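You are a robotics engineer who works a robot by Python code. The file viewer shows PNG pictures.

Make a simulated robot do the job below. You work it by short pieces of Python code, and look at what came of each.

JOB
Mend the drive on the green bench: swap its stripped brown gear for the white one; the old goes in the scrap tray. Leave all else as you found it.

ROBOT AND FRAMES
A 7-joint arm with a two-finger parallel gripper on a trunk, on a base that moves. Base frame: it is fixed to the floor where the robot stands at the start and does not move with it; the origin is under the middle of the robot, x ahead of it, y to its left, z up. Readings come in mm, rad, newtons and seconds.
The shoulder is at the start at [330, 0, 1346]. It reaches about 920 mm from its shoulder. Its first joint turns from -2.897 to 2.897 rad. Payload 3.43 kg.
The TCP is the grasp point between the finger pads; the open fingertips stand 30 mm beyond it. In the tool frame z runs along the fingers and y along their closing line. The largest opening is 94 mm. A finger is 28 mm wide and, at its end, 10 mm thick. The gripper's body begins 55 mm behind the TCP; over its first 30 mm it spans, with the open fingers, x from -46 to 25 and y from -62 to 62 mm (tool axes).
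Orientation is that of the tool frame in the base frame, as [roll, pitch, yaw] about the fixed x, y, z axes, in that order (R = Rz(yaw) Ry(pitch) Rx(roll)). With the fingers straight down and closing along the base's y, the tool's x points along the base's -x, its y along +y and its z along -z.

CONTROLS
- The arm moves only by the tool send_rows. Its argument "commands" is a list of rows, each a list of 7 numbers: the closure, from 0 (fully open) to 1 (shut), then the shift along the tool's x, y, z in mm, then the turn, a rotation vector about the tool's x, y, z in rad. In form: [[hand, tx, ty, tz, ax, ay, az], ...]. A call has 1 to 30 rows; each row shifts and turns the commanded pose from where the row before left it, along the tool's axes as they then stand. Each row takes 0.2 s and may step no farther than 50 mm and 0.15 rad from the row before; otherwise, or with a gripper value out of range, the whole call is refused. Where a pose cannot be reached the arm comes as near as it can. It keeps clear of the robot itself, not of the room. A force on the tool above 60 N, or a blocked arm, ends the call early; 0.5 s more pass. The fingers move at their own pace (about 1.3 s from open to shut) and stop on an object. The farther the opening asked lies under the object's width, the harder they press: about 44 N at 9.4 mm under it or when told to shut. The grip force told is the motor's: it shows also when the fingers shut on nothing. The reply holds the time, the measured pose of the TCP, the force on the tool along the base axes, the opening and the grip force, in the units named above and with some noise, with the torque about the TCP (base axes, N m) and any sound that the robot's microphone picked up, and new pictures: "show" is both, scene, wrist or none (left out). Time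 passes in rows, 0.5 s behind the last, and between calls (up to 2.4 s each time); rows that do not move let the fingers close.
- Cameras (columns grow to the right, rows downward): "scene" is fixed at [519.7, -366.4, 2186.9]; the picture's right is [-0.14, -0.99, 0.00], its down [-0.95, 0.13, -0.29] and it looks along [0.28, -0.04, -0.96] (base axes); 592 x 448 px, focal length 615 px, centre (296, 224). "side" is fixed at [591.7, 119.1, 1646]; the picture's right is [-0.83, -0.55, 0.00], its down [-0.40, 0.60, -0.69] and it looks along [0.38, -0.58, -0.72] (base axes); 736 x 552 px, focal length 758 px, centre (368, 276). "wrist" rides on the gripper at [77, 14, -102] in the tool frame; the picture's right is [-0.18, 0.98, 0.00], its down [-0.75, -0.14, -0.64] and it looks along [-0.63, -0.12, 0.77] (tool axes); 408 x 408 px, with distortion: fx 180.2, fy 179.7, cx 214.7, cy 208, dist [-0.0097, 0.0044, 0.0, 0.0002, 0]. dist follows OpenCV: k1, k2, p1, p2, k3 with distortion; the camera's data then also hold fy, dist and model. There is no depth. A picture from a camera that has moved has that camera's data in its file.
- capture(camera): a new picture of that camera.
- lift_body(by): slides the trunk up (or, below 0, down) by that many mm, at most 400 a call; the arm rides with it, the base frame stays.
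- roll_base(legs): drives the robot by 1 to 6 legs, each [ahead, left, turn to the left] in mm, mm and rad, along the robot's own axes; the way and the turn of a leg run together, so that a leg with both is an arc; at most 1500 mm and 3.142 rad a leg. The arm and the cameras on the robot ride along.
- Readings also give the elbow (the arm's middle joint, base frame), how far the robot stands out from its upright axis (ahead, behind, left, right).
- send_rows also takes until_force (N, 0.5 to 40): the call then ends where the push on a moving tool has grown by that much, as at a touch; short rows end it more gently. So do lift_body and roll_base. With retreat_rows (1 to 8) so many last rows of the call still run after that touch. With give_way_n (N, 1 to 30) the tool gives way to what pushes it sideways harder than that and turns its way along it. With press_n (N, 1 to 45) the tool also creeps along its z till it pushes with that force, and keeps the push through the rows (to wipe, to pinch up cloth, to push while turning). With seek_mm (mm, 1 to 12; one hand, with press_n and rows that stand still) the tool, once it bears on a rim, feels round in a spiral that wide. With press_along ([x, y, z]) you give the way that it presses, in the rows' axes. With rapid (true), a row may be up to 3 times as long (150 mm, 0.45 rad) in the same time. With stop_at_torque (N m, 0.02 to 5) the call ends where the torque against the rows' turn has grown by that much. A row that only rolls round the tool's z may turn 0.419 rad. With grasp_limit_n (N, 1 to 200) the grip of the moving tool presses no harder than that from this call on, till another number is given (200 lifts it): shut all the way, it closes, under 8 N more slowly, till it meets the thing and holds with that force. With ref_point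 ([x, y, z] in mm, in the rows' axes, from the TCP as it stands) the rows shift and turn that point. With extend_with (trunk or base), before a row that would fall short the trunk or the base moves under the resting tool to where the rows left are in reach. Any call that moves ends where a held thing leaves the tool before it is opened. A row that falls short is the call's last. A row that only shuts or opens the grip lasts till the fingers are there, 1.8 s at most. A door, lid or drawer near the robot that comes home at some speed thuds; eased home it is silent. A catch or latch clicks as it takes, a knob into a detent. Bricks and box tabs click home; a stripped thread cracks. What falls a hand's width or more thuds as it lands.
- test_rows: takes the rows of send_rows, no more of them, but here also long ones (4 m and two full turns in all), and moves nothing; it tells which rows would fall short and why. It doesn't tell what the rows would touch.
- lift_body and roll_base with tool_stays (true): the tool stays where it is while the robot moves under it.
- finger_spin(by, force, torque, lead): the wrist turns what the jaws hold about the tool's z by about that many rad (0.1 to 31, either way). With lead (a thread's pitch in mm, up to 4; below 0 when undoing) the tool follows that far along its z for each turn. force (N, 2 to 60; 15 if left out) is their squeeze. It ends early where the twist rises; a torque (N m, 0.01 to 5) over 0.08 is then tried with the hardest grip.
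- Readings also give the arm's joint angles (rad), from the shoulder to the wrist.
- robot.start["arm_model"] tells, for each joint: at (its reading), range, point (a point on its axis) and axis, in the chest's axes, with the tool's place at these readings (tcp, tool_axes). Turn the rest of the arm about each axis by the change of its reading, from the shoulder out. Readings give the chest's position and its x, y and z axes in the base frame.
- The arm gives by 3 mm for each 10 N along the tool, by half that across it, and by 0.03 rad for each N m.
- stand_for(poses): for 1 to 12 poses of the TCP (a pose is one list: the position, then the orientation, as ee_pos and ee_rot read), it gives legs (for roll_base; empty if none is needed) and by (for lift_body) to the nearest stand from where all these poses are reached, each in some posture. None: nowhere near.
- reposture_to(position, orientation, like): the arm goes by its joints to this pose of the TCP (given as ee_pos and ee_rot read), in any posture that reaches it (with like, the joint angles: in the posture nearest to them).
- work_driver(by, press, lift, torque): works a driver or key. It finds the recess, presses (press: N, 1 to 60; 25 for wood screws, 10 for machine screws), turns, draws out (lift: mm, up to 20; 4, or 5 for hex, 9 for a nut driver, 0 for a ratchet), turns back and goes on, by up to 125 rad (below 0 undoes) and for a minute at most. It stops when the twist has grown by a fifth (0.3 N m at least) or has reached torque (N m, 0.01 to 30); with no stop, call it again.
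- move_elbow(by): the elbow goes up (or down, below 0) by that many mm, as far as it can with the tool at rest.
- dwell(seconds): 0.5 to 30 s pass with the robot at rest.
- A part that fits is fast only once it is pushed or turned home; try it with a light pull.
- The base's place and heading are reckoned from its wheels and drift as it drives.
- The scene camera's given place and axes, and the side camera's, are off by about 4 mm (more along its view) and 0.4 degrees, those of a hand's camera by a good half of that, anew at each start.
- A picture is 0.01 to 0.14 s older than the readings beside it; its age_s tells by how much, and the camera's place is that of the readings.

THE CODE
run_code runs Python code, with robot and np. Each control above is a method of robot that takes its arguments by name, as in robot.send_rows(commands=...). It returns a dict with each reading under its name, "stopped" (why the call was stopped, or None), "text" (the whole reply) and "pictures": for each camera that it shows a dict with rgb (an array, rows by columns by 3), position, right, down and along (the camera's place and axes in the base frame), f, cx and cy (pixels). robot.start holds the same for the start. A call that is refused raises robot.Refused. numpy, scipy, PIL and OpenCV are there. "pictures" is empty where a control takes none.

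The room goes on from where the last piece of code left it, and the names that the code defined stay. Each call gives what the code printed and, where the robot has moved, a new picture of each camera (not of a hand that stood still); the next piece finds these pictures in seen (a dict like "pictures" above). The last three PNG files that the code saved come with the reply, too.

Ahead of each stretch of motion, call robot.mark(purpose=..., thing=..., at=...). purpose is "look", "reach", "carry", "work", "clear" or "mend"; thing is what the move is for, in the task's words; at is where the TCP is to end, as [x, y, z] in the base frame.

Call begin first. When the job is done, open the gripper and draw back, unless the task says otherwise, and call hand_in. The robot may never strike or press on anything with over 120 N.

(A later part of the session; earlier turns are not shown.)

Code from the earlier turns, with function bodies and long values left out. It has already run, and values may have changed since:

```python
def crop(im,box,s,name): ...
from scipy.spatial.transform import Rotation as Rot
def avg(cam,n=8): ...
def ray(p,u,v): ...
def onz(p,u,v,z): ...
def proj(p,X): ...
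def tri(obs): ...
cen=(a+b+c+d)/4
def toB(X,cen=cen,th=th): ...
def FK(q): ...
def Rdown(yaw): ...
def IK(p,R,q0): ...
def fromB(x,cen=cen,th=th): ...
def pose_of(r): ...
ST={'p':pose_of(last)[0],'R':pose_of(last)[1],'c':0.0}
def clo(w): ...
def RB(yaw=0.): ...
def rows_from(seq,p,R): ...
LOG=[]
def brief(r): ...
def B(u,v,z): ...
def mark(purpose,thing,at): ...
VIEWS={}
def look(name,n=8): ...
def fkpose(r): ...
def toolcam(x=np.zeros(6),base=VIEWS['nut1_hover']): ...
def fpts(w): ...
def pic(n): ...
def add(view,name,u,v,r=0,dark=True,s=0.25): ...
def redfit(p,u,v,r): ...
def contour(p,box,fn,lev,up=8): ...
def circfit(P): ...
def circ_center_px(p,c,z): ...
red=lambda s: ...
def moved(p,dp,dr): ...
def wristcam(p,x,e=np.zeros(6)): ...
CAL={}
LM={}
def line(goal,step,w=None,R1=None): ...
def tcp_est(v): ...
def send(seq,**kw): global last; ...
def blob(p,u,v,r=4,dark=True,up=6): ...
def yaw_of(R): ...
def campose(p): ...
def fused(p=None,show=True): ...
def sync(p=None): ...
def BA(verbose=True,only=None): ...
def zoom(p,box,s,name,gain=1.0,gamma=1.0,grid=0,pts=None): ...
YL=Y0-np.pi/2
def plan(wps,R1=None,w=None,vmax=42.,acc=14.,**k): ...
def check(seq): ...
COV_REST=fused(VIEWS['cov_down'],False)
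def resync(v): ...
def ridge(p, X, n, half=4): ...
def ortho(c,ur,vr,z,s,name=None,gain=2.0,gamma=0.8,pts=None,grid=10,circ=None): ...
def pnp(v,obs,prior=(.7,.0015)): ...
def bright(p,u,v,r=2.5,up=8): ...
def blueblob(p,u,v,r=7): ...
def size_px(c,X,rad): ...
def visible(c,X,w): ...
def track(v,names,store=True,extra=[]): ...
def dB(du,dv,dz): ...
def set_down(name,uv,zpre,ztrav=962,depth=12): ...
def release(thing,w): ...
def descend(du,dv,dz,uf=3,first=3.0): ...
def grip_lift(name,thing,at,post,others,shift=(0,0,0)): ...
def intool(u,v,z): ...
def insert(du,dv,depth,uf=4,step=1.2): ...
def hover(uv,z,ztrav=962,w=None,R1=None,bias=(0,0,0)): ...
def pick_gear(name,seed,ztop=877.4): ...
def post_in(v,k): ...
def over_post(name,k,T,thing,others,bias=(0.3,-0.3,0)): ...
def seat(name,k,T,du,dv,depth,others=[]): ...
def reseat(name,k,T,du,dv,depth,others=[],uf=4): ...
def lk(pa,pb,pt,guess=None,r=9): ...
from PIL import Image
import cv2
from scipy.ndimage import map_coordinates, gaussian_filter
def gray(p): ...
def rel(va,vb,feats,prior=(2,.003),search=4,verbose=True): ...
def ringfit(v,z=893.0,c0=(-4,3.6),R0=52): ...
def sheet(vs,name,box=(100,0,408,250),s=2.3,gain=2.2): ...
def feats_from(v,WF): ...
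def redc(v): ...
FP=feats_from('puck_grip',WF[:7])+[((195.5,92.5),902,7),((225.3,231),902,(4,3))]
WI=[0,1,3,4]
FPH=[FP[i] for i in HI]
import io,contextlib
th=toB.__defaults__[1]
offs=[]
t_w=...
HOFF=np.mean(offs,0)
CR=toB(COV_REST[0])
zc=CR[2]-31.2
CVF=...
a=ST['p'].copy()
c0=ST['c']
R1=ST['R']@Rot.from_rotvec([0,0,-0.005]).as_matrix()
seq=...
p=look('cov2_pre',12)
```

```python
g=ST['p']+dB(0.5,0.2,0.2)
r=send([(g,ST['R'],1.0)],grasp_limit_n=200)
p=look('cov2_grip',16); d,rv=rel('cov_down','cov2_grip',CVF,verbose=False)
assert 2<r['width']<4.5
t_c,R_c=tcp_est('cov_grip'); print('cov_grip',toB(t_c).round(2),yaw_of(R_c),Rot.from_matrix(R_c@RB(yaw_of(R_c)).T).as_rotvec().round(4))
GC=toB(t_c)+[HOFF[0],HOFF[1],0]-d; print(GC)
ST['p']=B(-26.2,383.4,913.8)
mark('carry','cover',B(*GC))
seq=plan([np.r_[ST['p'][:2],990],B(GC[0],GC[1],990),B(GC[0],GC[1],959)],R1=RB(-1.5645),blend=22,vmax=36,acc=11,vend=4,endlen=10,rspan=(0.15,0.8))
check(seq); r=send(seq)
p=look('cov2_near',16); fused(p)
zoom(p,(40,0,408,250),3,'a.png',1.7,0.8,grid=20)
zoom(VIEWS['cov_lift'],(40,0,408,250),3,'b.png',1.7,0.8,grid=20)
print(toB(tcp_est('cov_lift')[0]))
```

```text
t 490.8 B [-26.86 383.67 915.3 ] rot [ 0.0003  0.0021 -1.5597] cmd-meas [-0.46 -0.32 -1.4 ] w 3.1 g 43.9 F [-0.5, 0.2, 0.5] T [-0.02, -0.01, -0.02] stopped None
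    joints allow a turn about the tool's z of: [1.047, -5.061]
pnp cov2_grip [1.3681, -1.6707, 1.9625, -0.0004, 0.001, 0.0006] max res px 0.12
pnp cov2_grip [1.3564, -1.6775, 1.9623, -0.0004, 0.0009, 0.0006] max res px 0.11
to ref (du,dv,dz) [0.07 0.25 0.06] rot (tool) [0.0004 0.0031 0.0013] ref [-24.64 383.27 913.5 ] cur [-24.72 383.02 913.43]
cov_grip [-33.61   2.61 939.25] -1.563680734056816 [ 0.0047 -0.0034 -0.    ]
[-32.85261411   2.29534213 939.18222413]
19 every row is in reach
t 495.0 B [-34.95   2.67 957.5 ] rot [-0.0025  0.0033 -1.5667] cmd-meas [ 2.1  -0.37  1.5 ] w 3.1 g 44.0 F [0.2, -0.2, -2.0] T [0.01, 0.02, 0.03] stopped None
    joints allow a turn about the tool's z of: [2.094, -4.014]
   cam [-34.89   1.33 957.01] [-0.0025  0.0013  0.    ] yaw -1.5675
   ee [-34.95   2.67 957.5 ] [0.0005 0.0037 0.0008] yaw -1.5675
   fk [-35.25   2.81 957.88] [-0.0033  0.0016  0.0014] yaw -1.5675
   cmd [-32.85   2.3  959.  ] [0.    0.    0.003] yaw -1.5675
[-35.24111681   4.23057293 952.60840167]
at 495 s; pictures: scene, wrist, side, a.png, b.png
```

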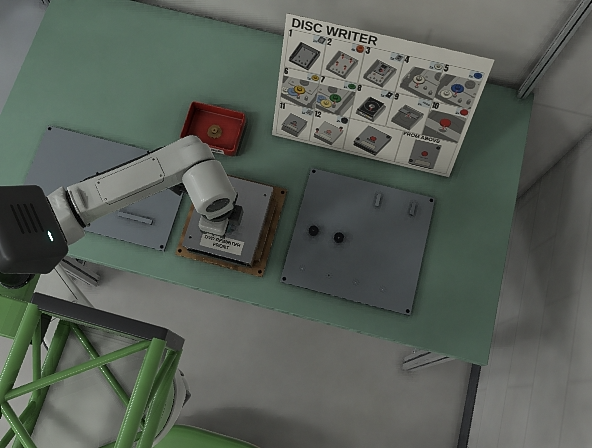

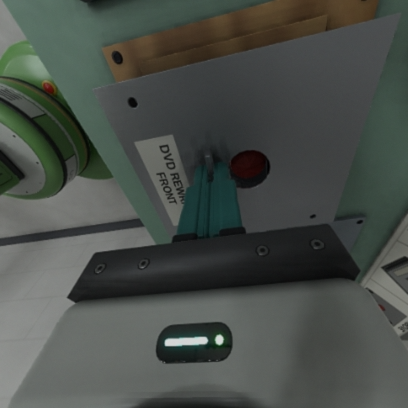

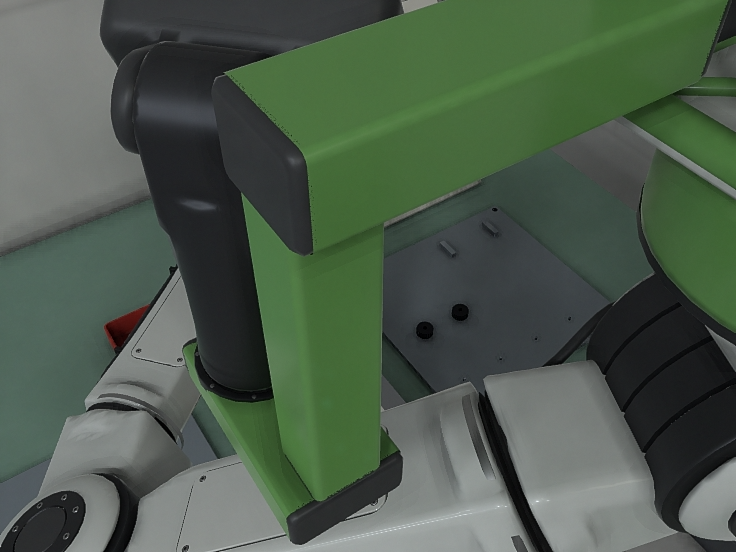

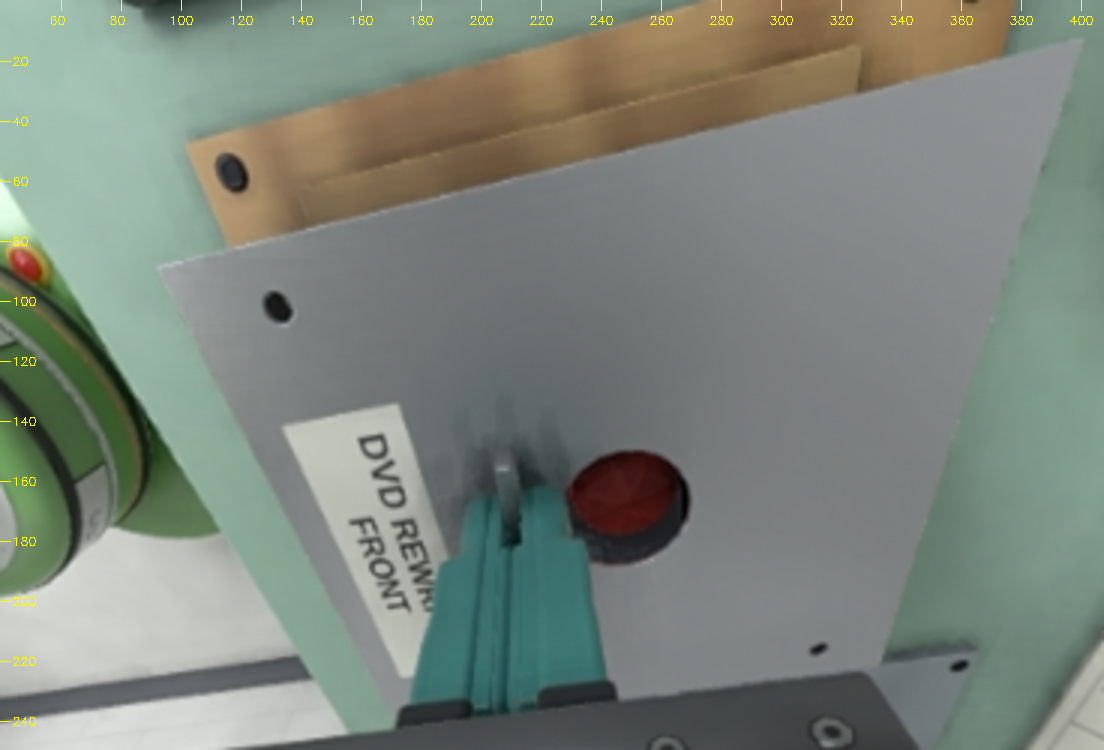

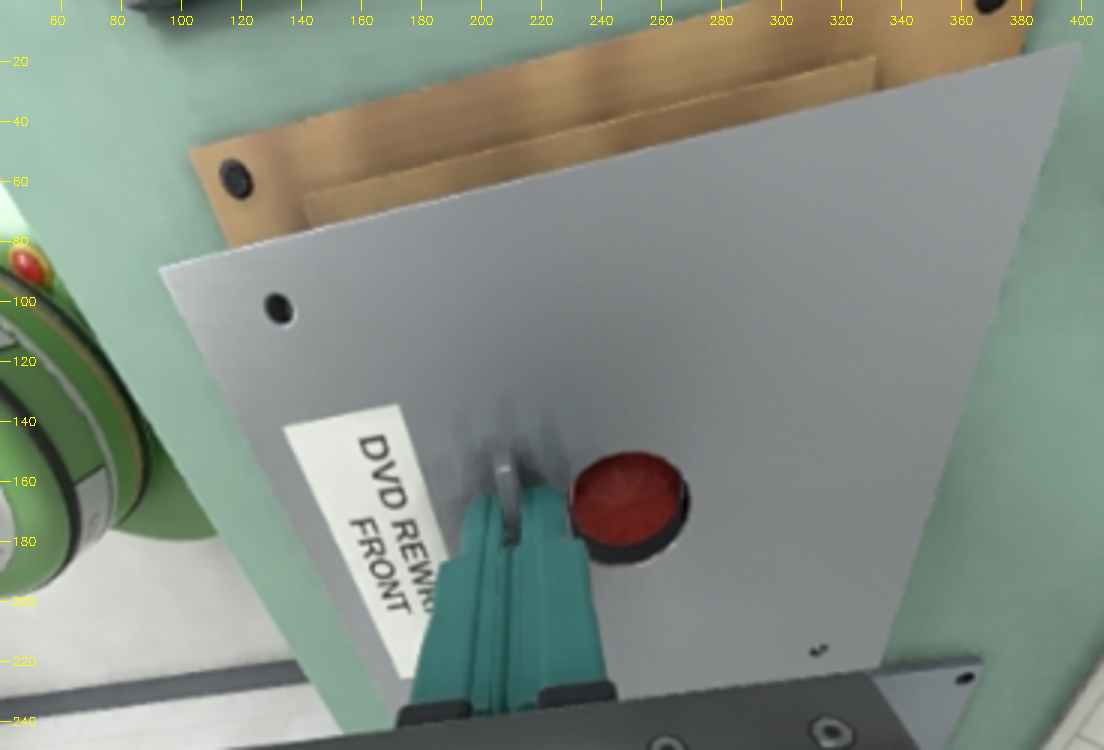

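```python
cg=CAL['C']['puck_grip']
WW=[(LM['Bnl'],9),(onz(cg,291.6+.5,28.1+.5,880),7),(LM['Rfl'],5),(onz(cg,54,62,866),6)]
def fixpose(v,ref='puck_grip',W=WW,prior=(2,.0015)):
    F=feats_from(ref,W); c=wristcam(VIEWS[v],CAL['w'])
    F=[f for f,(X,r) in zip(F,W) if (lambda q:6<q[0]<401 and 6<q[1]<245)(proj(c,X))]
    return rel(ref,v,F,prior=prior,search=5)
for v in ('cov_low','cov_grip','cov_lift','cov2_near','puck_lift','puck2_near','br2_near'):
    print(v); fixpose(v)
def patch(v,X,r=11,s=12,gain=1.8):
    c=CAL['C'][v]; q=proj(c,X)-.5; x0,y0=int(round(q[0]))-r,int(round(q[1]))-r
    im=np.asarray(VIEWS[v]['rgb'],float)[y0:y0+2*r+1,x0:x0+2*r+1]; im=(np.clip(im/255*gain,0,1)**0.8*255).astype(np.uint8)
    im=cv2.resize(im,None,fx=s,fy=s,interpolation=cv2.INTER_CUBIC)
    def dr(P,col):
        Q=((proj(c,P)-[x0,y0])*s).astype(np.int32); cv2.polylines(im,[Q.reshape(-1,1,2)],True,col,1)
    an=np.linspace(0,2*np.pi,30); dr(np.array([X+[2*np.cos(t_),2*np.sin(t_),0] for t_ in an]),(255,0,0)); dr(np.array([X+[2.5*np.cos(t_),2.5*np.sin(t_),-9.5] for t_ in an]),(0,255,255))
    cv2.putText(im,v,(3,14),cv2.FONT_HERSHEY_SIMPLEX,0.5,(255,255,0),1); return im
SN=B(-75.5,67.15,917.5); SF=B(58.0,-60.4,917.5)
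vs=('cov_low','cov_grip','puck_lift','puck2_near','br2_near')
Image.fromarray(np.vstack([np.hstack([patch(v,S_) for v in vs]) for S_ in (SN,SF)])).save('a.png')
```

```text
cov_low
pnp cov_low [0.1768, -0.1541, 0.3214, -0.0002, -0.0001, 0.0009] max res px 0.18
pnp cov_low [0.1792, -0.1487, 0.3145, -0.0002, -0.0001, 0.0009] max res px 0.17
[((np.float64(67.1), np.float64(69.4)), [0.08, 0.1], np.float64(0.12)), ((np.float64(291.6), np.float64(28.1)), [0.01, 0.06], np.float64(0.27)), ((np.float64(347.4), np.float64(238.0)), [-0.02, -0.0], np.float64(0.15)), ((np.float64(53.5), np.float64(61.5)), [-0.1, -0.16], np.float64(0.34))]
to ref (du,dv,dz) [ 26.56   0.67 -27.11] rot (tool) [ 0.0024 -0.0012 -0.0045] ref [ -4.42   4.29 930.98] cur [-30.98   3.62 958.09]
cov_grip
pnp cov_grip [0.4143, 0.0963, -0.3126, 0.0, -0.0001, 0.0002] max res px 0.12
pnp cov_grip [0.4146, 0.0982, -0.3147, 0.0, -0.0001, 0.0002] max res px 0.12
[((np.float64(67.1), np.float64(69.4)), [0.1, -0.04], np.float64(0.09)), ((np.float64(291.6), np.float64(28.1)), [-0.02, 0.09], np.float64(0.34)), ((np.float64(347.4), np.float64(238.0)), [0.09, -0.04], np.float64(0.14)), ((np.float64(53.5), np.float64(61.5)), [-0.13, -0.03], np.float64(0.39))]
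to ref (du,dv,dz) [29.18  1.47 -7.91] rot (tool) [ 0.0026 -0.0084  0.0036] ref [ -4.42   4.29 930.98] cur [-33.6    2.82 938.89]
cov_lift
pnp cov_lift [0.5229, -0.3903, -0.1349, 0.0005, 0.0, 0.0003] max res px 0.19
pnp cov_lift [0.5264, -0.392, -0.1367, 0.0005, 0.0, 0.0003] max res px 0.19
[((np.float64(67.1), np.float64(69.4)), [0.01, 0.08], np.float64(0.11)), ((np.float64(291.6), np.float64(28.1)), [-0.07, 0.07], np.float64(0.25)), ((np.float64(347.4), np.float64(238.0)), [0.11, 0.04], np.float64(0.17)), ((np.float64(53.5), np.float64(61.5)), [-0.01, -0.19], np.float64(0.3))]
to ref (du,dv,dz) [ 30.64   0.17 -21.63] rot (tool) [-0.0028 -0.0074  0.0051] ref [ -4.42   4.29 930.98] cur [-35.06   4.12 952.61]
cov2_near
pnp cov2_near [1.3158, 0.6969, -0.2661, 0.0006, -0.0001, -0.0001] max res px 0.17
pnp cov2_near [1.3009, 0.697, -0.2795, 0.0005, -0.0001, -0.0002] max res px 0.15
[((np.float64(67.1), np.float64(69.4)), [0.12, -0.0], np.float64(0.11)), ((np.float64(291.6), np.float64(28.1)), [-0.04, 0.04], np.float64(0.25)), ((np.float64(347.4), np.float64(238.0)), [0.17, -0.0], np.float64(0.19)), ((np.float64(53.5), np.float64(61.5)), [-0.12, -0.1], np.float64(0.37))]
to ref (du,dv,dz) [ 29.56   1.75 -25.71] rot (tool) [ 0.0008 -0.0013 -0.001 ] ref [ -4.42   4.29 930.98] cur [-33.98   2.54 956.69]
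puck_lift
pnp puck_lift [-0.193, -0.1751, -0.7429, -0.0004, -0.0001, 0.0002] max res px 0.11
pnp puck_lift [-0.1809, -0.1743, -0.7473, -0.0004, -0.0002, 0.0002] max res px 0.1
[((np.float64(67.1), np.float64(69.4)), [-0.02, 0.09], np.float64(0.09)), ((np.float64(291.6), np.float64(28.1)), [0.02, 0.07], np.float64(0.15)), ((np.float64(347.4), np.float64(238.0)), [0.01, -0.07], np.float64(0.2)), ((np.float64(53.5), np.float64(61.5)), [-0.05, -0.09], np.float64(0.31))]
to ref (du,dv,dz) [ -0.43   0.73 -26.47] rot (tool) [-0.0014 -0.0016 -0.0004] ref [ -4.42   4.29 930.98] cur [ -3.99   3.56 957.45]
puck2_near
pnp puck2_near [-0.0574, 0.803, -1.3077, -0.0002, -0.0001, -0.0001] max res px 0.18
pnp puck2_near [-0.0538, 0.8016, -1.3128, -0.0002, -0.0001, -0.0001] max res px 0.16
[((np.float64(67.1), np.float64(69.4)), [0.05, 0.08], np.float64(0.05)), ((np.float64(291.6), np.float64(28.1)), [0.06, -0.12], np.float64(0.14)), ((np.float64(347.4), np.float64(238.0)), [-0.15, 0.04], np.float64(0.17)), ((np.float64(53.5), np.float64(61.5)), [-0.06, 0.07], np.float64(0.26))]
to ref (du,dv,dz) [-0.47  0.32 -8.69] rot (tool) [ 0.0014 -0.0037 -0.0049] ref [ -4.42   4.29 930.98] cur [ -3.95   3.97 939.67]
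br2_near
pnp br2_near [-0.0714, -0.079, 0.7695, -0.0007, -0.0002, 0.0001] max res px 0.14
pnp br2_near [-0.0795, -0.078, 0.7707, -0.0007, -0.0002, 0.0001] max res px 0.15
[((np.float64(67.1), np.float64(69.4)), [-0.02, 0.1], np.float64(0.06)), ((np.float64(291.6), np.float64(28.1)), [0.09, -0.08], np.float64(0.14)), ((np.float64(347.4), np.float64(238.0)), [-0.14, -0.04], np.float64(0.19)), ((np.float64(53.5), np.float64(61.5)), [0.02, -0.02], np.float64(0.26))]
to ref (du,dv,dz) [-0.15 -0.89 -8.35] rot (tool) [ 0.0023 -0.0012  0.    ] ref [ -4.42   4.29 930.98] cur [ -4.27   5.18 939.33]
at 495 s; pictures: a.png
```

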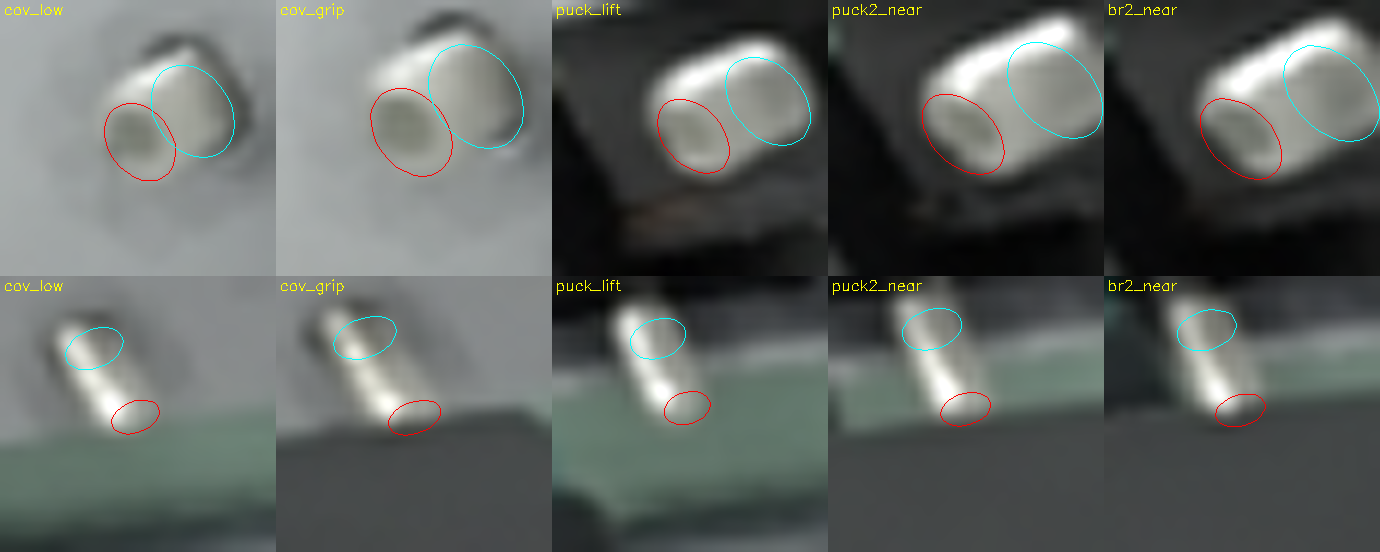

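```python
CVG=[((96,90),908,7),((397,18),908,8),((137,143),908,7),((172,137),908,7),((162,172),908,(13,14)),((331,218),908,(5,3))]
H_NOW=np.array([0.85,-0.1,0.0])
def cover_err(v,extra=[]):
    with contextlib.redirect_stdout(io.StringIO()):
        # rotation prior is loose here: the cover may sit a little differently in the hand
        p_=VIEWS[v]; VIEWS['_tmp']=dict(p_); c0=VIEWS['cov_grip']
        for k in ('position','right','down','along'): VIEWS['_tmp'][k]=c0[k]
        rel('cov_grip','_tmp',CVG,prior=(3,.01)); t_cv,R_cv=tcp_est('_tmp')
        fixpose(v); t_fx,R_fx=tcp_est(v)
    M=R_fx@R_cv.T; mv=lambda X:M@(X-t_cv)+t_fx
    out={}
    for nm,X in (('near',B(-75.5,67.15,908)),('far',B(58,-60.4,908)),('mid',B(-4,3.6,908)),('tcp',t_cv)):
        out[nm]=toB(X)+H_NOW-toB(mv(X)); print(nm,'to go',out[nm].round(2))
    rv=Rot.from_matrix(R_fx.T@R_cv).as_rotvec(); print('turn (tool)',rv.round(4),'tcp',toB(t_fx).round(2),'cmd',toB(ST['p']).round(2))
    return out,rv
for v in ('cov_lift','cov2_near'): print(v); o,rv=cover_err(v)
```

```text
cov_lift
near to go [  2.5   -1.22 -14.3 ]
far to go [  1.82  -1.94 -11.54]
mid to go [  2.16  -1.61 -12.84]
tcp to go [  1.63  -1.32 -13.35]
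turn (tool) [-0.017  -0.0039  0.0054] tcp [-35.06   4.12 952.61] cmd [-32.85   2.3  959.  ]
cov2_near
near to go [  1.63   0.47 -16.11]
far to go [  1.37   0.2  -17.28]
mid to go [  1.5    0.33 -16.63]
tcp to go [  1.1   -0.33 -17.02]
turn (tool) [-0.0126  0.0223  0.0019] tcp [-33.98   2.54 956.69] cmd [-32.85   2.3  959.  ]
at 495 s; pictures: none, as the robot has not moved
```

```python
for v in ('cov_lift','cov_down','cov2_grip','cov2_near'):
    s_=[(lk(VIEWS['cov_grip'],VIEWS[v],pt,r=r_)[0]-pt).round(2).tolist() for pt,r_ in (((137,143),7),((172,137),7),((162,172),12),((166,198),8))]
    hn=blob(VIEWS[v],132.3,102.3,7); hf=blob(VIEWS[v],312.5,216.3,4)
    print(v,s_,np.round(hn,2),np.round(hf,2),intool(*hn,31).round(2),intool(*hf,31).round(2))
def edgepts(v,P0,P1,n=25,half=3):
    A=gray(VIEWS[v]); P0,P1=np.array(P0,float),np.array(P1,float); dd=(P1-P0)/np.linalg.norm(P1-P0); nn=np.array([-dd[1],dd[0]]); out=[]
    im=np.asarray(VIEWS[v]['rgb'],float); A=gaussian_filter(im[...,2]-im[...,1]*0.5-im[...,0]*0.5,0.5)
    for f in np.linspace(0,1,n):
        s=np.arange(-half,half+.01,.1); Q=P0+(P1-P0)*f+s[:,None]*nn; y=map_coordinates(A,[Q[:,1],Q[:,0]],order=1); gq=np.abs(np.gradient(y)); gq=np.clip(gq-gq.max()*.3,0,None); out.append((gq*s).sum()/gq.sum())
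    return np.array(out)
for v in ('cov_grip','cov_lift','cov2_near'):
    print(v,'left edge',[np.median(edgepts(v,a_,b_)).round(2) for a_,b_ in (((125,80.3),(170,69.3)),((300,38),(360,23.3)))],'back',[np.median(edgepts(v,a_,b_)).round(2) for a_,b_ in (((394,35),(383,69)),((355,155),(340,202)))],'front',[np.median(edgepts(v,a_,b_)).round(2) for a_,b_ in (((96,95),(101,104)),)])
for v in ('cov_grip','cov2_near'):
    t,Rt=tcp_est(v); hn=blob(VIEWS['cov2_near'],132.3,102.3,7); hf=blob(VIEWS['cov2_near'],312.5,216.3,4)
    print(v,toB(t+Rt@intool(*hn,31)).round(2),toB(t+Rt@intool(*hf,31)).round(2),Rot.from_matrix(Rt@RB(yaw_of(Rt)).T).as_rotvec().round(4),yaw_of(Rt))
```

```text
cov_lift [[-0.04, 0.19], [-0.06, 0.13], [0.02, 0.1], [0.08, 0.09]] [132.41 102.42] [312.34 216.5 ] [ 65.24 -41.58  31.  ] [-62.37  89.4   31.  ]
cov_down [[0.04, 0.2], [-0.05, 0.13], [0.08, 0.11], [0.17, 0.06]] [132.49 102.51] [312.41 216.29] [ 65.19 -41.55  31.  ] [-62.08  89.42  31.  ]
cov2_grip [[-0.14, -0.27], [-0.2, -0.34], [-0.05, -0.26], [0.01, -0.29]] [132.23 101.88] [312.33 216.07] [ 65.55 -41.54  31.  ] [-61.74  89.3   31.  ]
cov2_near [[-0.26, -0.02], [-0.19, -0.15], [-0.14, -0.14], [-0.11, -0.15]] [132.06 101.99] [312.37 215.9 ] [ 65.51 -41.68  31.  ] [-61.51  89.3   31.  ]
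cov_grip left edge [np.float64(-0.27), np.float64(0.33)] back [np.float64(0.76), np.float64(1.06)] front [np.float64(1.06)]
cov_lift left edge [np.float64(-0.05), np.float64(-0.08)] back [np.float64(0.56), np.float64(1.08)] front [np.float64(1.39)]
cov2_near left edge [np.float64(-0.62), np.float64(-1.01)] back [np.float64(0.57), np.float64(1.07)] front [np.float64(0.97)]
cov_grip [-75.75  68.16 908.15] [ 56.22 -57.84 907.72] [ 0.004  -0.0032 -0.    ] -1.5631368081897128
cov2_near [-75.89  67.85 925.56] [ 55.51 -58.76 925.79] [-0.0019  0.0012  0.    ] -1.5676473033965306
at 495 s; pictures: none, as the robot has not moved
```

```python
NT=np.array([-74.8,67.85,908.15]); FT=np.array([57.15,-58.6,907.7])
def holes(v):
    with contextlib.redirect_stdout(io.StringIO()): fixpose(v)
    t,Rt=tcp_est(v); s_=np.mean([lk(VIEWS['cov2_near'],VIEWS[v],pt,r=r_)[0]-pt for pt,r_ in (((137,143),7),((172,137),7),((162,172),12))],0)
    a_=NT-toB(t+Rt@intool(132.06+s_[0],101.99+s_[1],31)); b_=FT-toB(t+Rt@intool(312.37+s_[0],215.9+s_[1],31)); df=b_-a_
    yaw=(df[0]*126.5+df[1]*131.5)/33295
    print('slip px',s_.round(2),'to go near',a_.round(2),'far',b_.round(2),'yaw',round(yaw,4),'tcp',toB(t).round(2),'cmd',toB(ST['p']).round(2)); return a_,b_,yaw
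mark('work','cover',B(*GC))
a=ST['p'].copy(); R1=ST['R']@Rot.from_rotvec([0,0,-0.0015]).as_matrix()
r=send([(a+dB(1.0,0.05,-z),R1,1.0) for z in (0.8,2.0,3.1,4.2)],until_force=3)
p=look('cov2_mid',16); holes('cov2_mid')
zoom(p,(120,90,148,116),20,'a.png',2.5,0.8,grid=5); zoom(p,(298,204,326,230),20,'b.png',2.5,0.8,grid=5)
```

```text
t 496.1 B [-34.08   2.93 954.9 ] rot [-0.0025  0.0033 -1.5667] cmd-meas [ 2.23 -0.58 -0.1 ] w 3.1 g 43.4 F [0.3, -0.1, -1.2] T [0.05, 0.05, -0.01] stopped None
    joints allow a turn about the tool's z of: [2.269, -4.014]
slip px [-0.03 -0.02] to go near [  0.95  -0.29 -14.41] far [  1.51  -0.18 -14.89] yaw 0.0026 tcp [-33.8    2.8  953.61] cmd [-31.85   2.35 954.8 ]
at 496 s; pictures: scene, wrist, side, a.png, b.png
```

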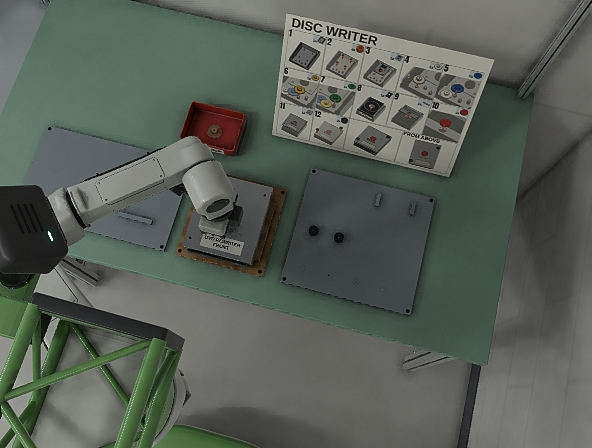

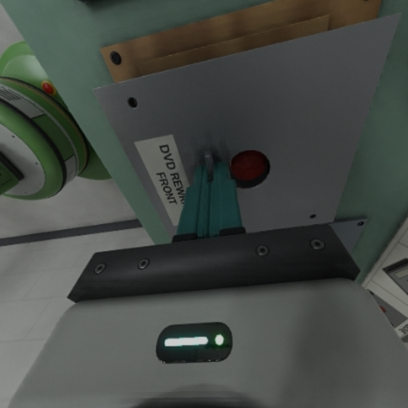

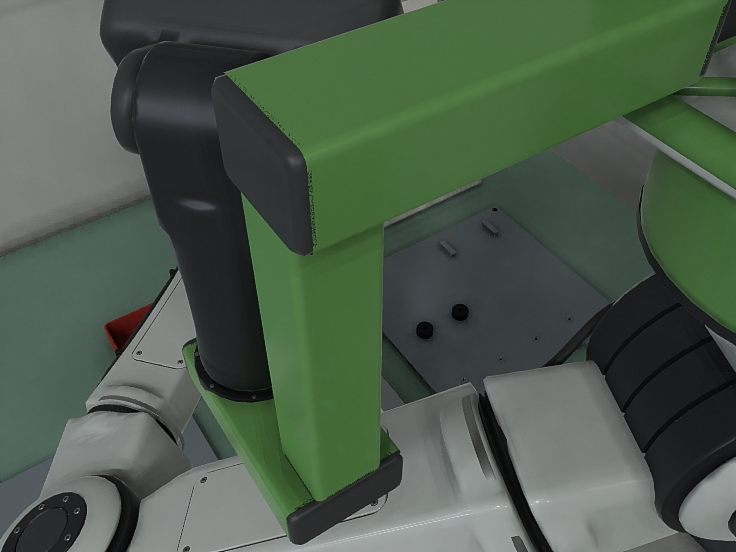

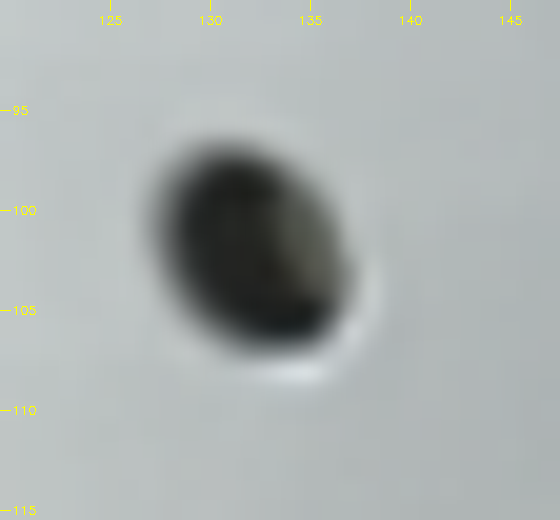

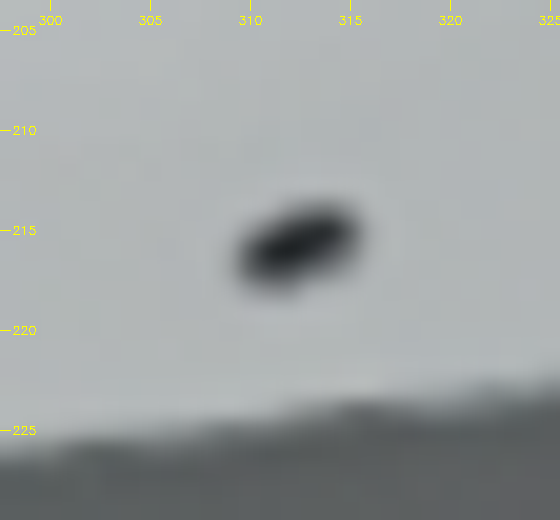

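```python
a=ST['p'].copy(); R1=ST['R']@Rot.from_rotvec([0,0,-0.001]).as_matrix()
r=send([(a+dB(1.1,-0.2,-z),R1,1.0) for z in (0.6,1.4)],until_force=3)
p=look('cov2_mid2',16); holes('cov2_mid2')
zoom(p,(120,90,148,116),20,'a.png',2.5,0.8,grid=5); zoom(p,(298,204,326,230),20,'b.png',2.5,0.8,grid=5)
```

```text
t 496.9 B [-33.75   2.41 952.6 ] rot [-0.0017  0.0012 -1.5657] cmd-meas [ 3.   -0.27  0.8 ] w 3.1 g 43.8 F [0.4, 1.1, -2.4] T [0.01, 0.03, -0.03] stopped None
    joints allow a turn about the tool's z of: [2.269, -4.014]
slip px [-0.03 -0.02] to go near [ -0.68   0.24 -12.34] far [ -0.17   0.29 -12.96] yaw 0.0021 tcp [-32.2    2.26 951.57] cmd [-30.75   2.15 953.4 ]
at 497 s; pictures: scene, wrist, side, a.png, b.png
```

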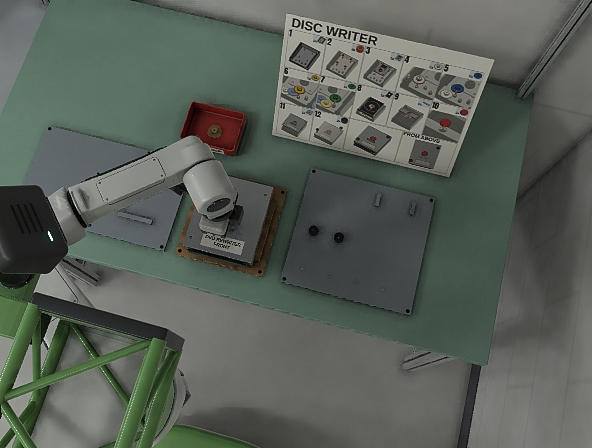

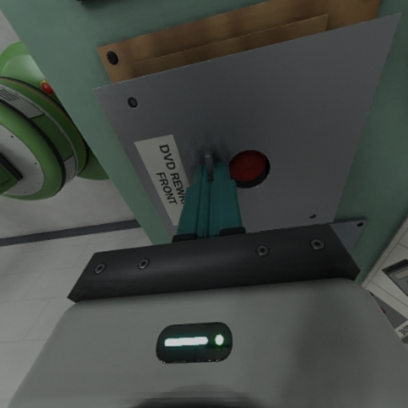

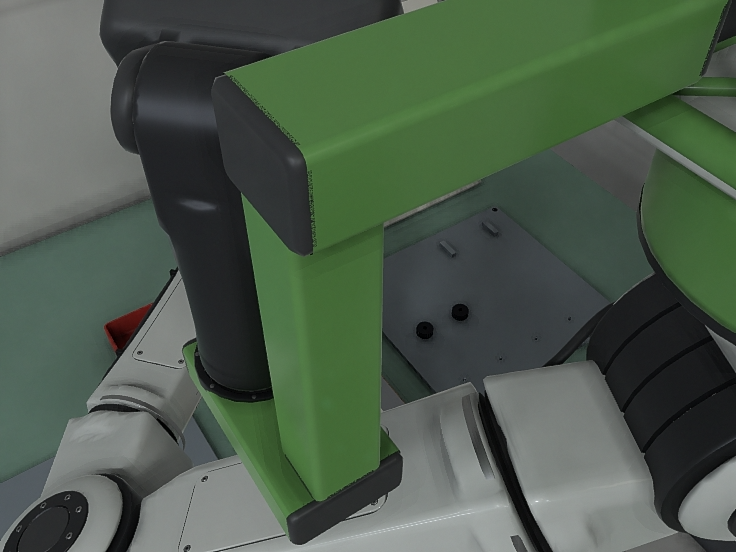

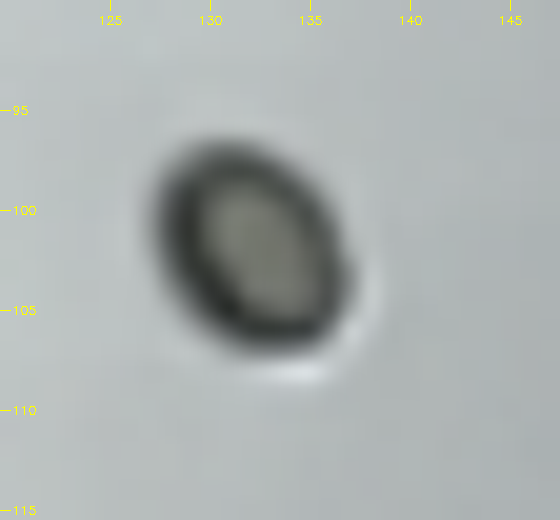

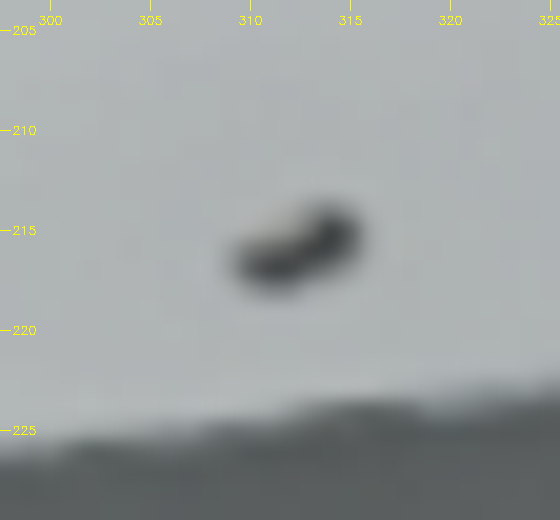

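```python
r=insert(-0.4,0.15,15.5,uf=5,step=1.3)
p=look('cov2_in',16); holes('cov2_in')
sheet(['cov_grip','cov2_in'],'a.png',box=(80,0,408,240),s=2.6,gain=1.7)
```

```text
t 500.1 B [-33.36   3.01 941.8 ] rot [-0.0025  0.0033 -1.5657] cmd-meas [ 2.2  -0.72  0.  ] w 3.1 g 44.1 F [-0.5, 0.1, -1.4] T [0.02, 0.04, 0.0] stopped stopped in row 13: the force on the tool changed by as much as was asked; the commanded pose now lies on the row's line, as far along as the tool got
    joints allow a turn about the tool's z of: [2.269, -4.189]
    stopped in row 13: the force on the tool changed by as much as was asked; the commanded pose now lies on the row's line, as far along as the tool got
slip px [-0.04  0.  ] to go near [-0.9   0.57 -1.62] far [-0.36  0.69 -2.3 ] yaw 0.0025 tcp [-31.99   1.95 940.87] cmd [-31.15   2.3  941.8 ]
at 500 s; pictures: scene, wrist, side, a.png
```

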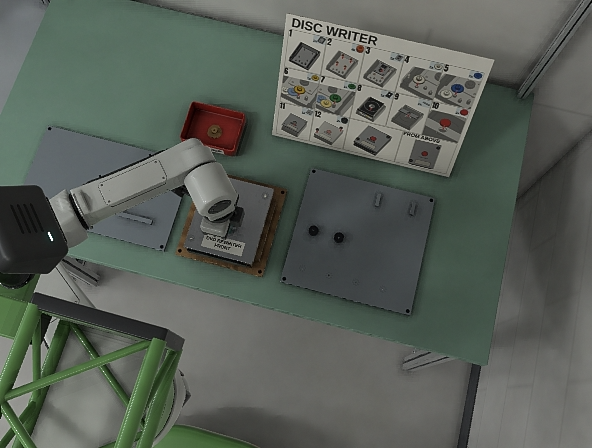

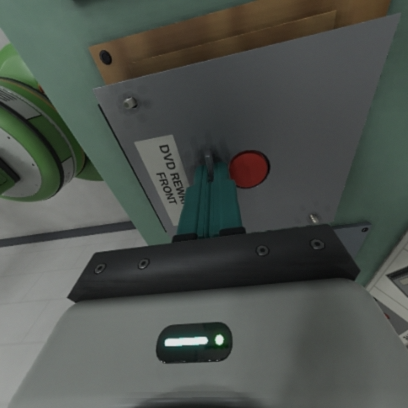

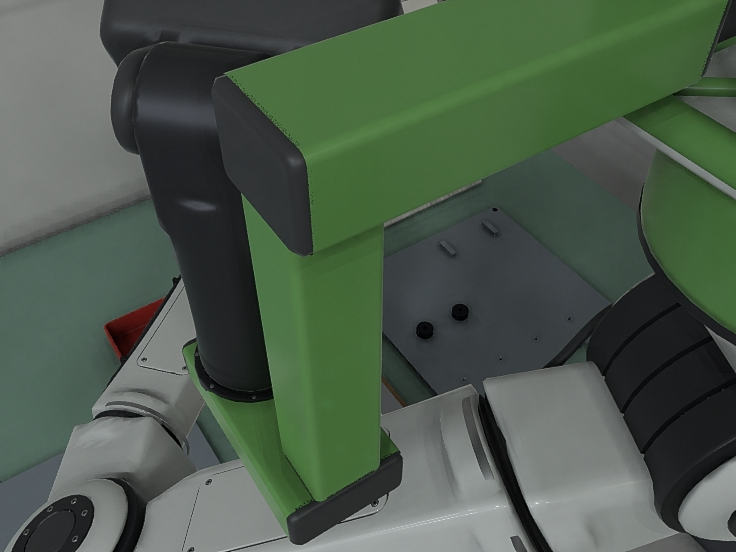

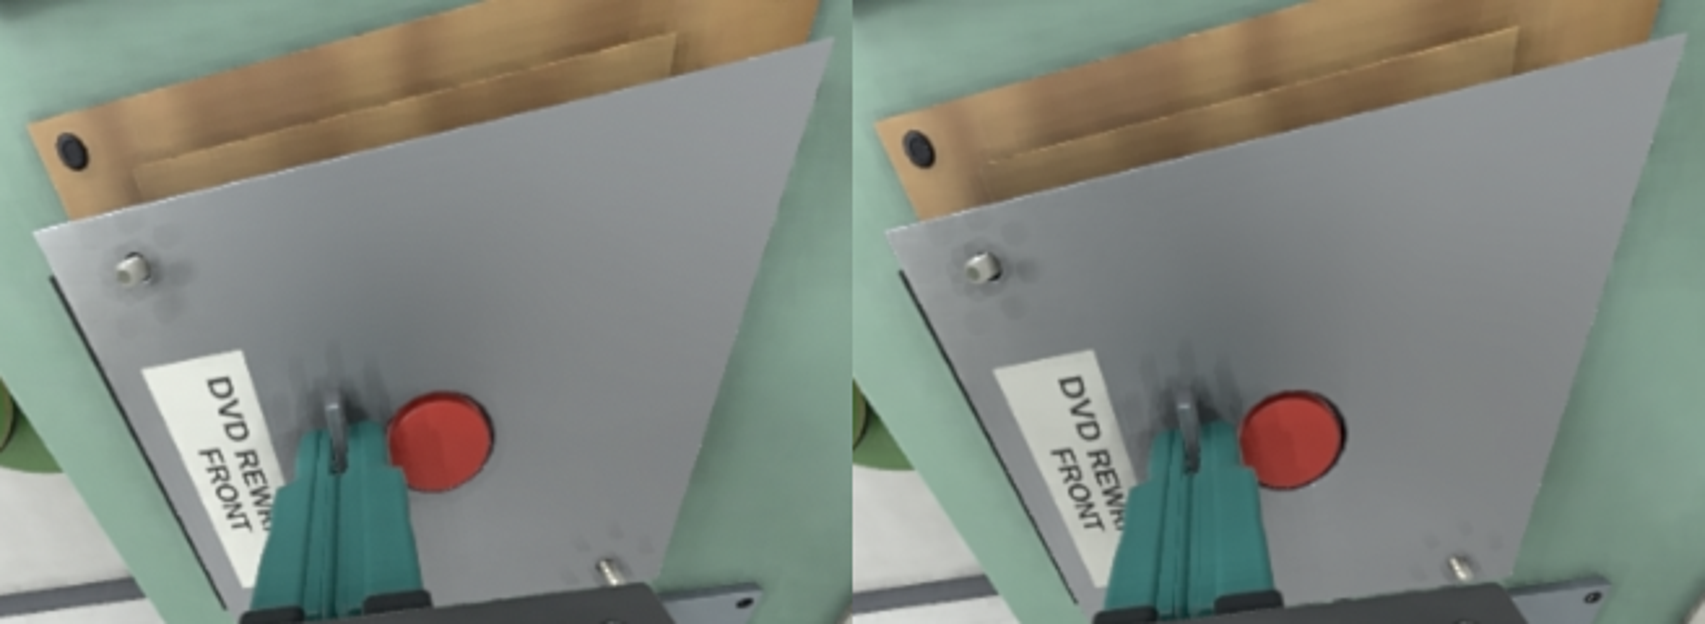

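```python
a=ST['p'].copy()
r=send([(a+dB(-0.9,0.65,0.3),ST['R'],1.0),(a+dB(-0.9,0.65,0.0),ST['R'],1.0)]+[(a+dB(-0.9,0.65,-z),ST['R'],1.0) for z in np.arange(0.7,5.1,0.7)],until_force=5)
p=look('cov2_in2',16); holes('cov2_in2')
sheet(['cov_grip','cov2_in2'],'a.png',box=(80,0,408,240),s=2.6,gain=1.7)
sheet(['cov_grip','cov2_in2','cov2_in'],'b.png',box=(222,140,282,195),s=9,gain=1.9)
```

```text
t 501.8 B [-34.6   3.9 942.2] rot [-0.0025  0.0033 -1.5657] cmd-meas [ 2.55 -0.96 -0.1 ] w 3.1 g 44.0 F [0.4, 0.2, -2.6] T [0.0, 0.0, -0.03] stopped stopped in row 6: the force on the tool changed by as much as was asked; the commanded pose now lies on the row's line, as far along as the tool got
    joints allow a turn about the tool's z of: [2.269, -4.189]
    stopped in row 6: the force on the tool changed by as much as was asked; the commanded pose now lies on the row's line, as far along as the tool got
slip px [-0.03  0.01] to go near [-0.02 -0.36 -2.  ] far [ 0.5  -0.26 -2.39] yaw 0.0024 tcp [-32.79   2.89 941.16] cmd [-32.05   2.95 942.1 ]
at 502 s; pictures: scene, wrist, side, a.png, b.png
```

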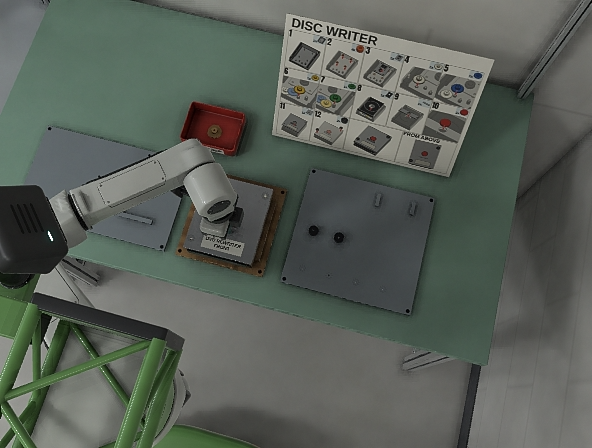

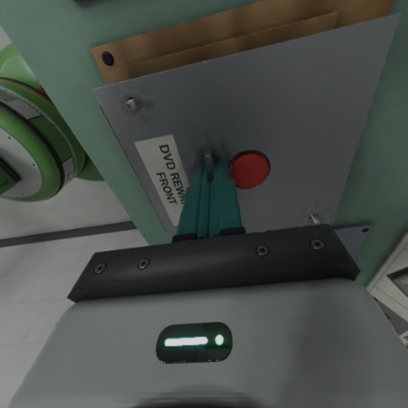

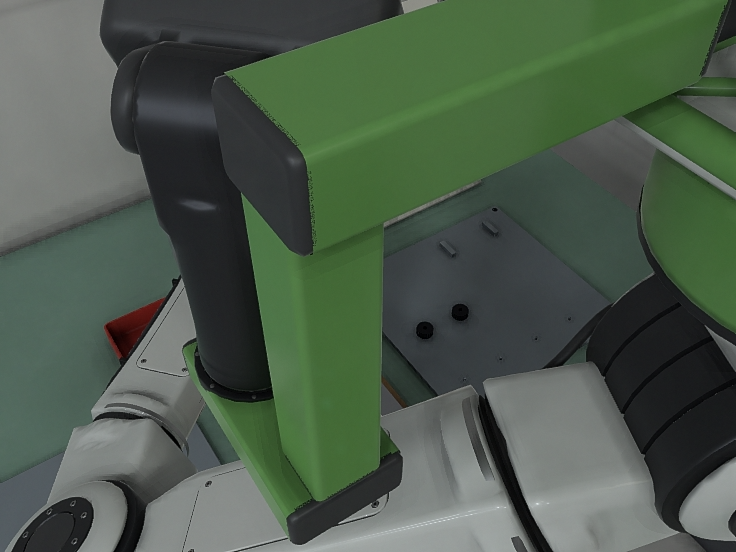

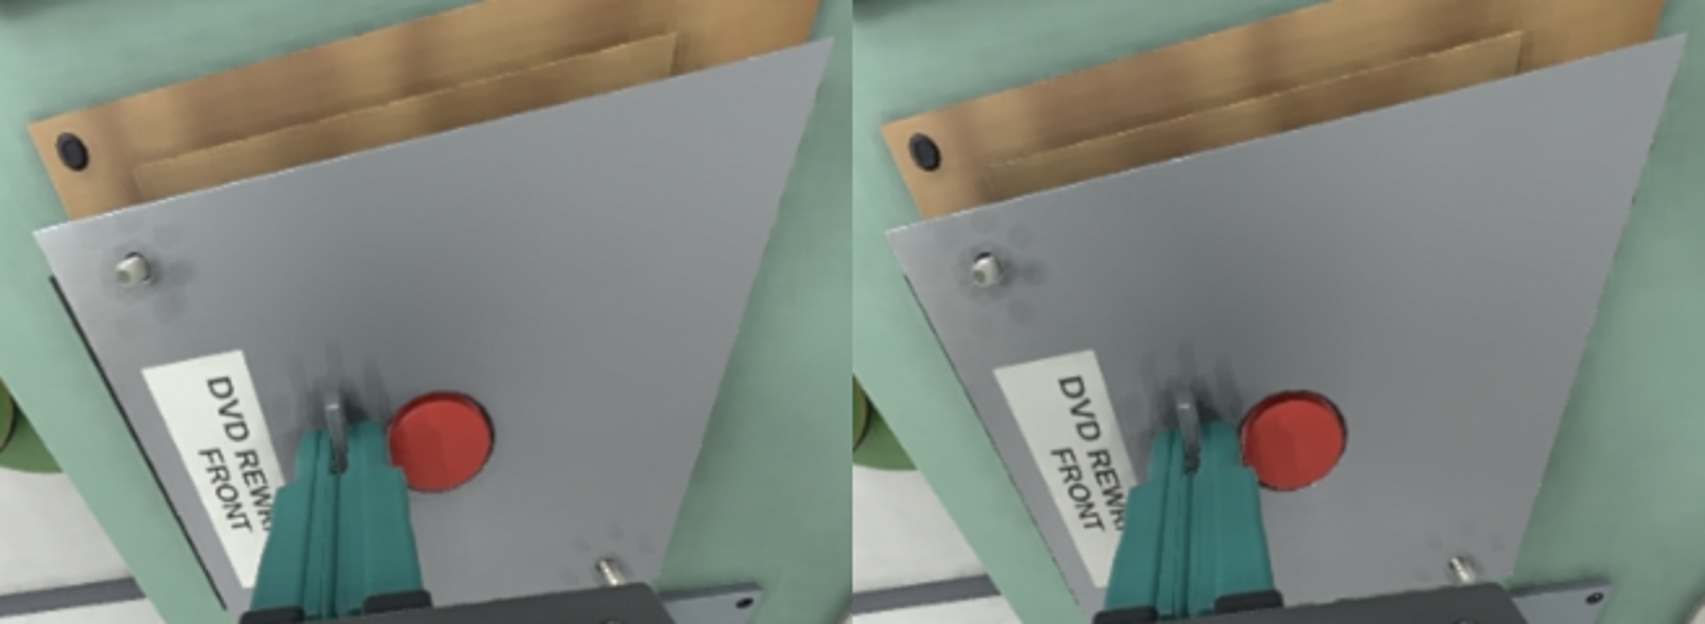

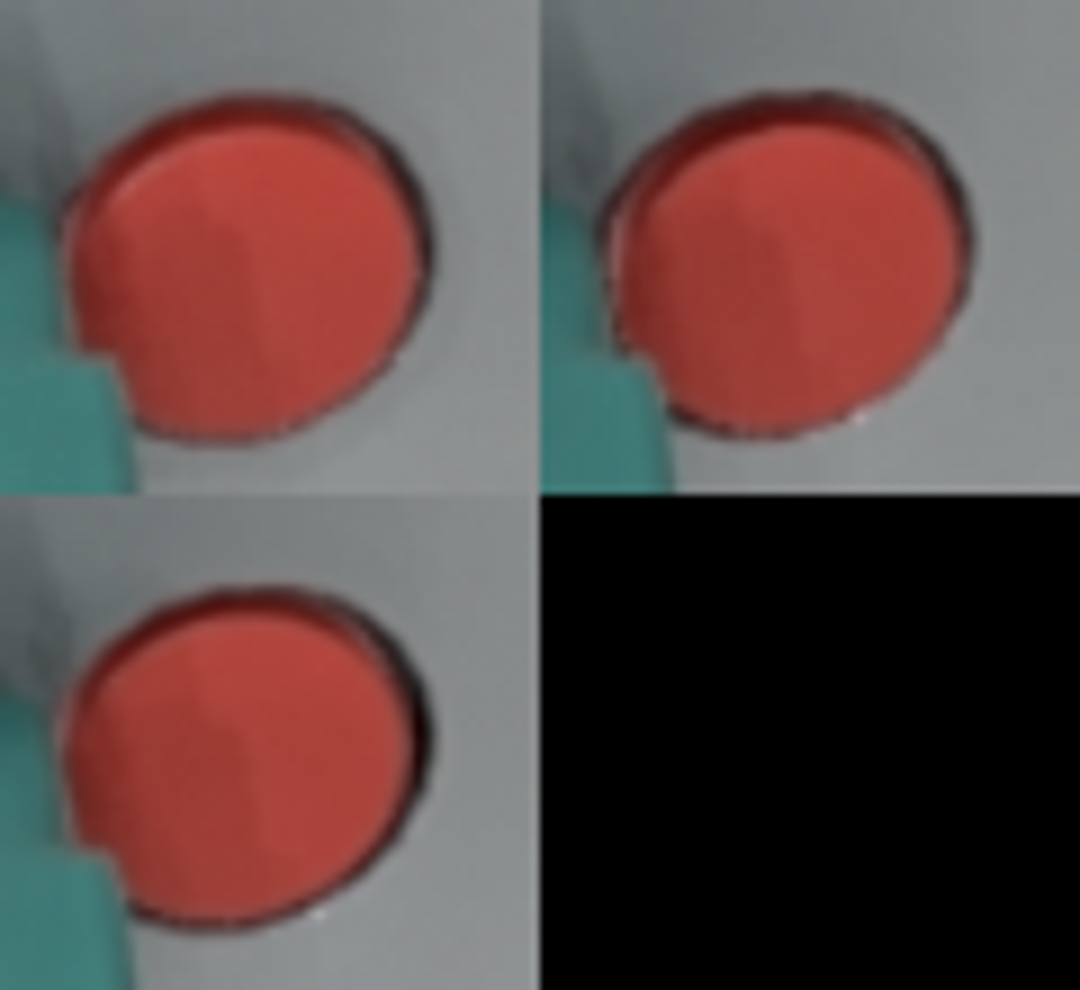

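```python
for v in ('cov_grip','cov2_in','cov2_in2'):
    t,Rt=tcp_est(v); print(v,'ee',toB(VIEWS[v]['tcp']).round(2),'cam',toB(campose(VIEWS[v])[0]).round(2),'pnp',toB(t).round(2),Rot.from_matrix(Rt@RB(yaw_of(Rt)).T).as_rotvec().round(4))
print(LOG[-1]['text'])
sheet(['cov_grip','cov2_in2','cov2_in','cov2_mid2'],'a.png',box=(300,205,330,231),s=18,gain=1.9)
sheet(['cov_grip','cov2_in2','cov2_in','cov2_mid2'],'b.png',box=(88,82,148,130),s=9,gain=1.9)
sc=avg('scene',12); zoom(sc,(170,160,300,285),8,'c.png',1.8,0.8)
```

```text
cov_grip ee [-34.71   2.88 939.1 ] cam [-33.97   2.57 939.21] pnp [-33.6    2.82 938.89] [ 0.004  -0.0032 -0.    ]
cov2_in ee [-33.36   3.01 941.8 ] cam [-31.3    3.96 940.31] pnp [-31.99   1.95 940.87] [-0.0014 -0.0001  0.    ]
cov2_in2 ee [-34.6   3.9 942.2] cam [-32.51   2.7  940.92] pnp [-32.79   2.89 941.16] [-0.0005  0.0019  0.    ]
clock: 501.8
ee_pos: [909.6, -262.0, 942.2]
ee_rot: [-3.138, 0.001, 1.178]
wrist_force: [0.4, 0.2, -2.6]
wrist_torque: [0.0, 0.0, -0.03]
width: 3.1
grip_force: 44.0
joint angles: [-1.185, 1.168, 1.824, 1.944, -1.105, -1.497, 0.737]
elbow: [828.9, 55.8, 1190.1]
joints allow a turn about the tool's z of: [2.269, -4.189]
trunk travel left (down, up): [-537.0, 73.0]
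robot x, y, heading: [259.5, -28.8, -0.401]
stands out: [785.0, 450.0, 379.0, 320.0]
chest position: [565.1, -156.6, 1341.1]
chest axes: [[0.921, -0.3895, -0.0002], [0.3895, 0.921, -0.0001], [0.0002, 0.0, 1.0]]
stopped in row 6: the force on the tool changed by as much as was asked; the commanded pose now lies on the row's line, as far along as the tool got
at 502 s; pictures: a.png, b.png, c.png
```

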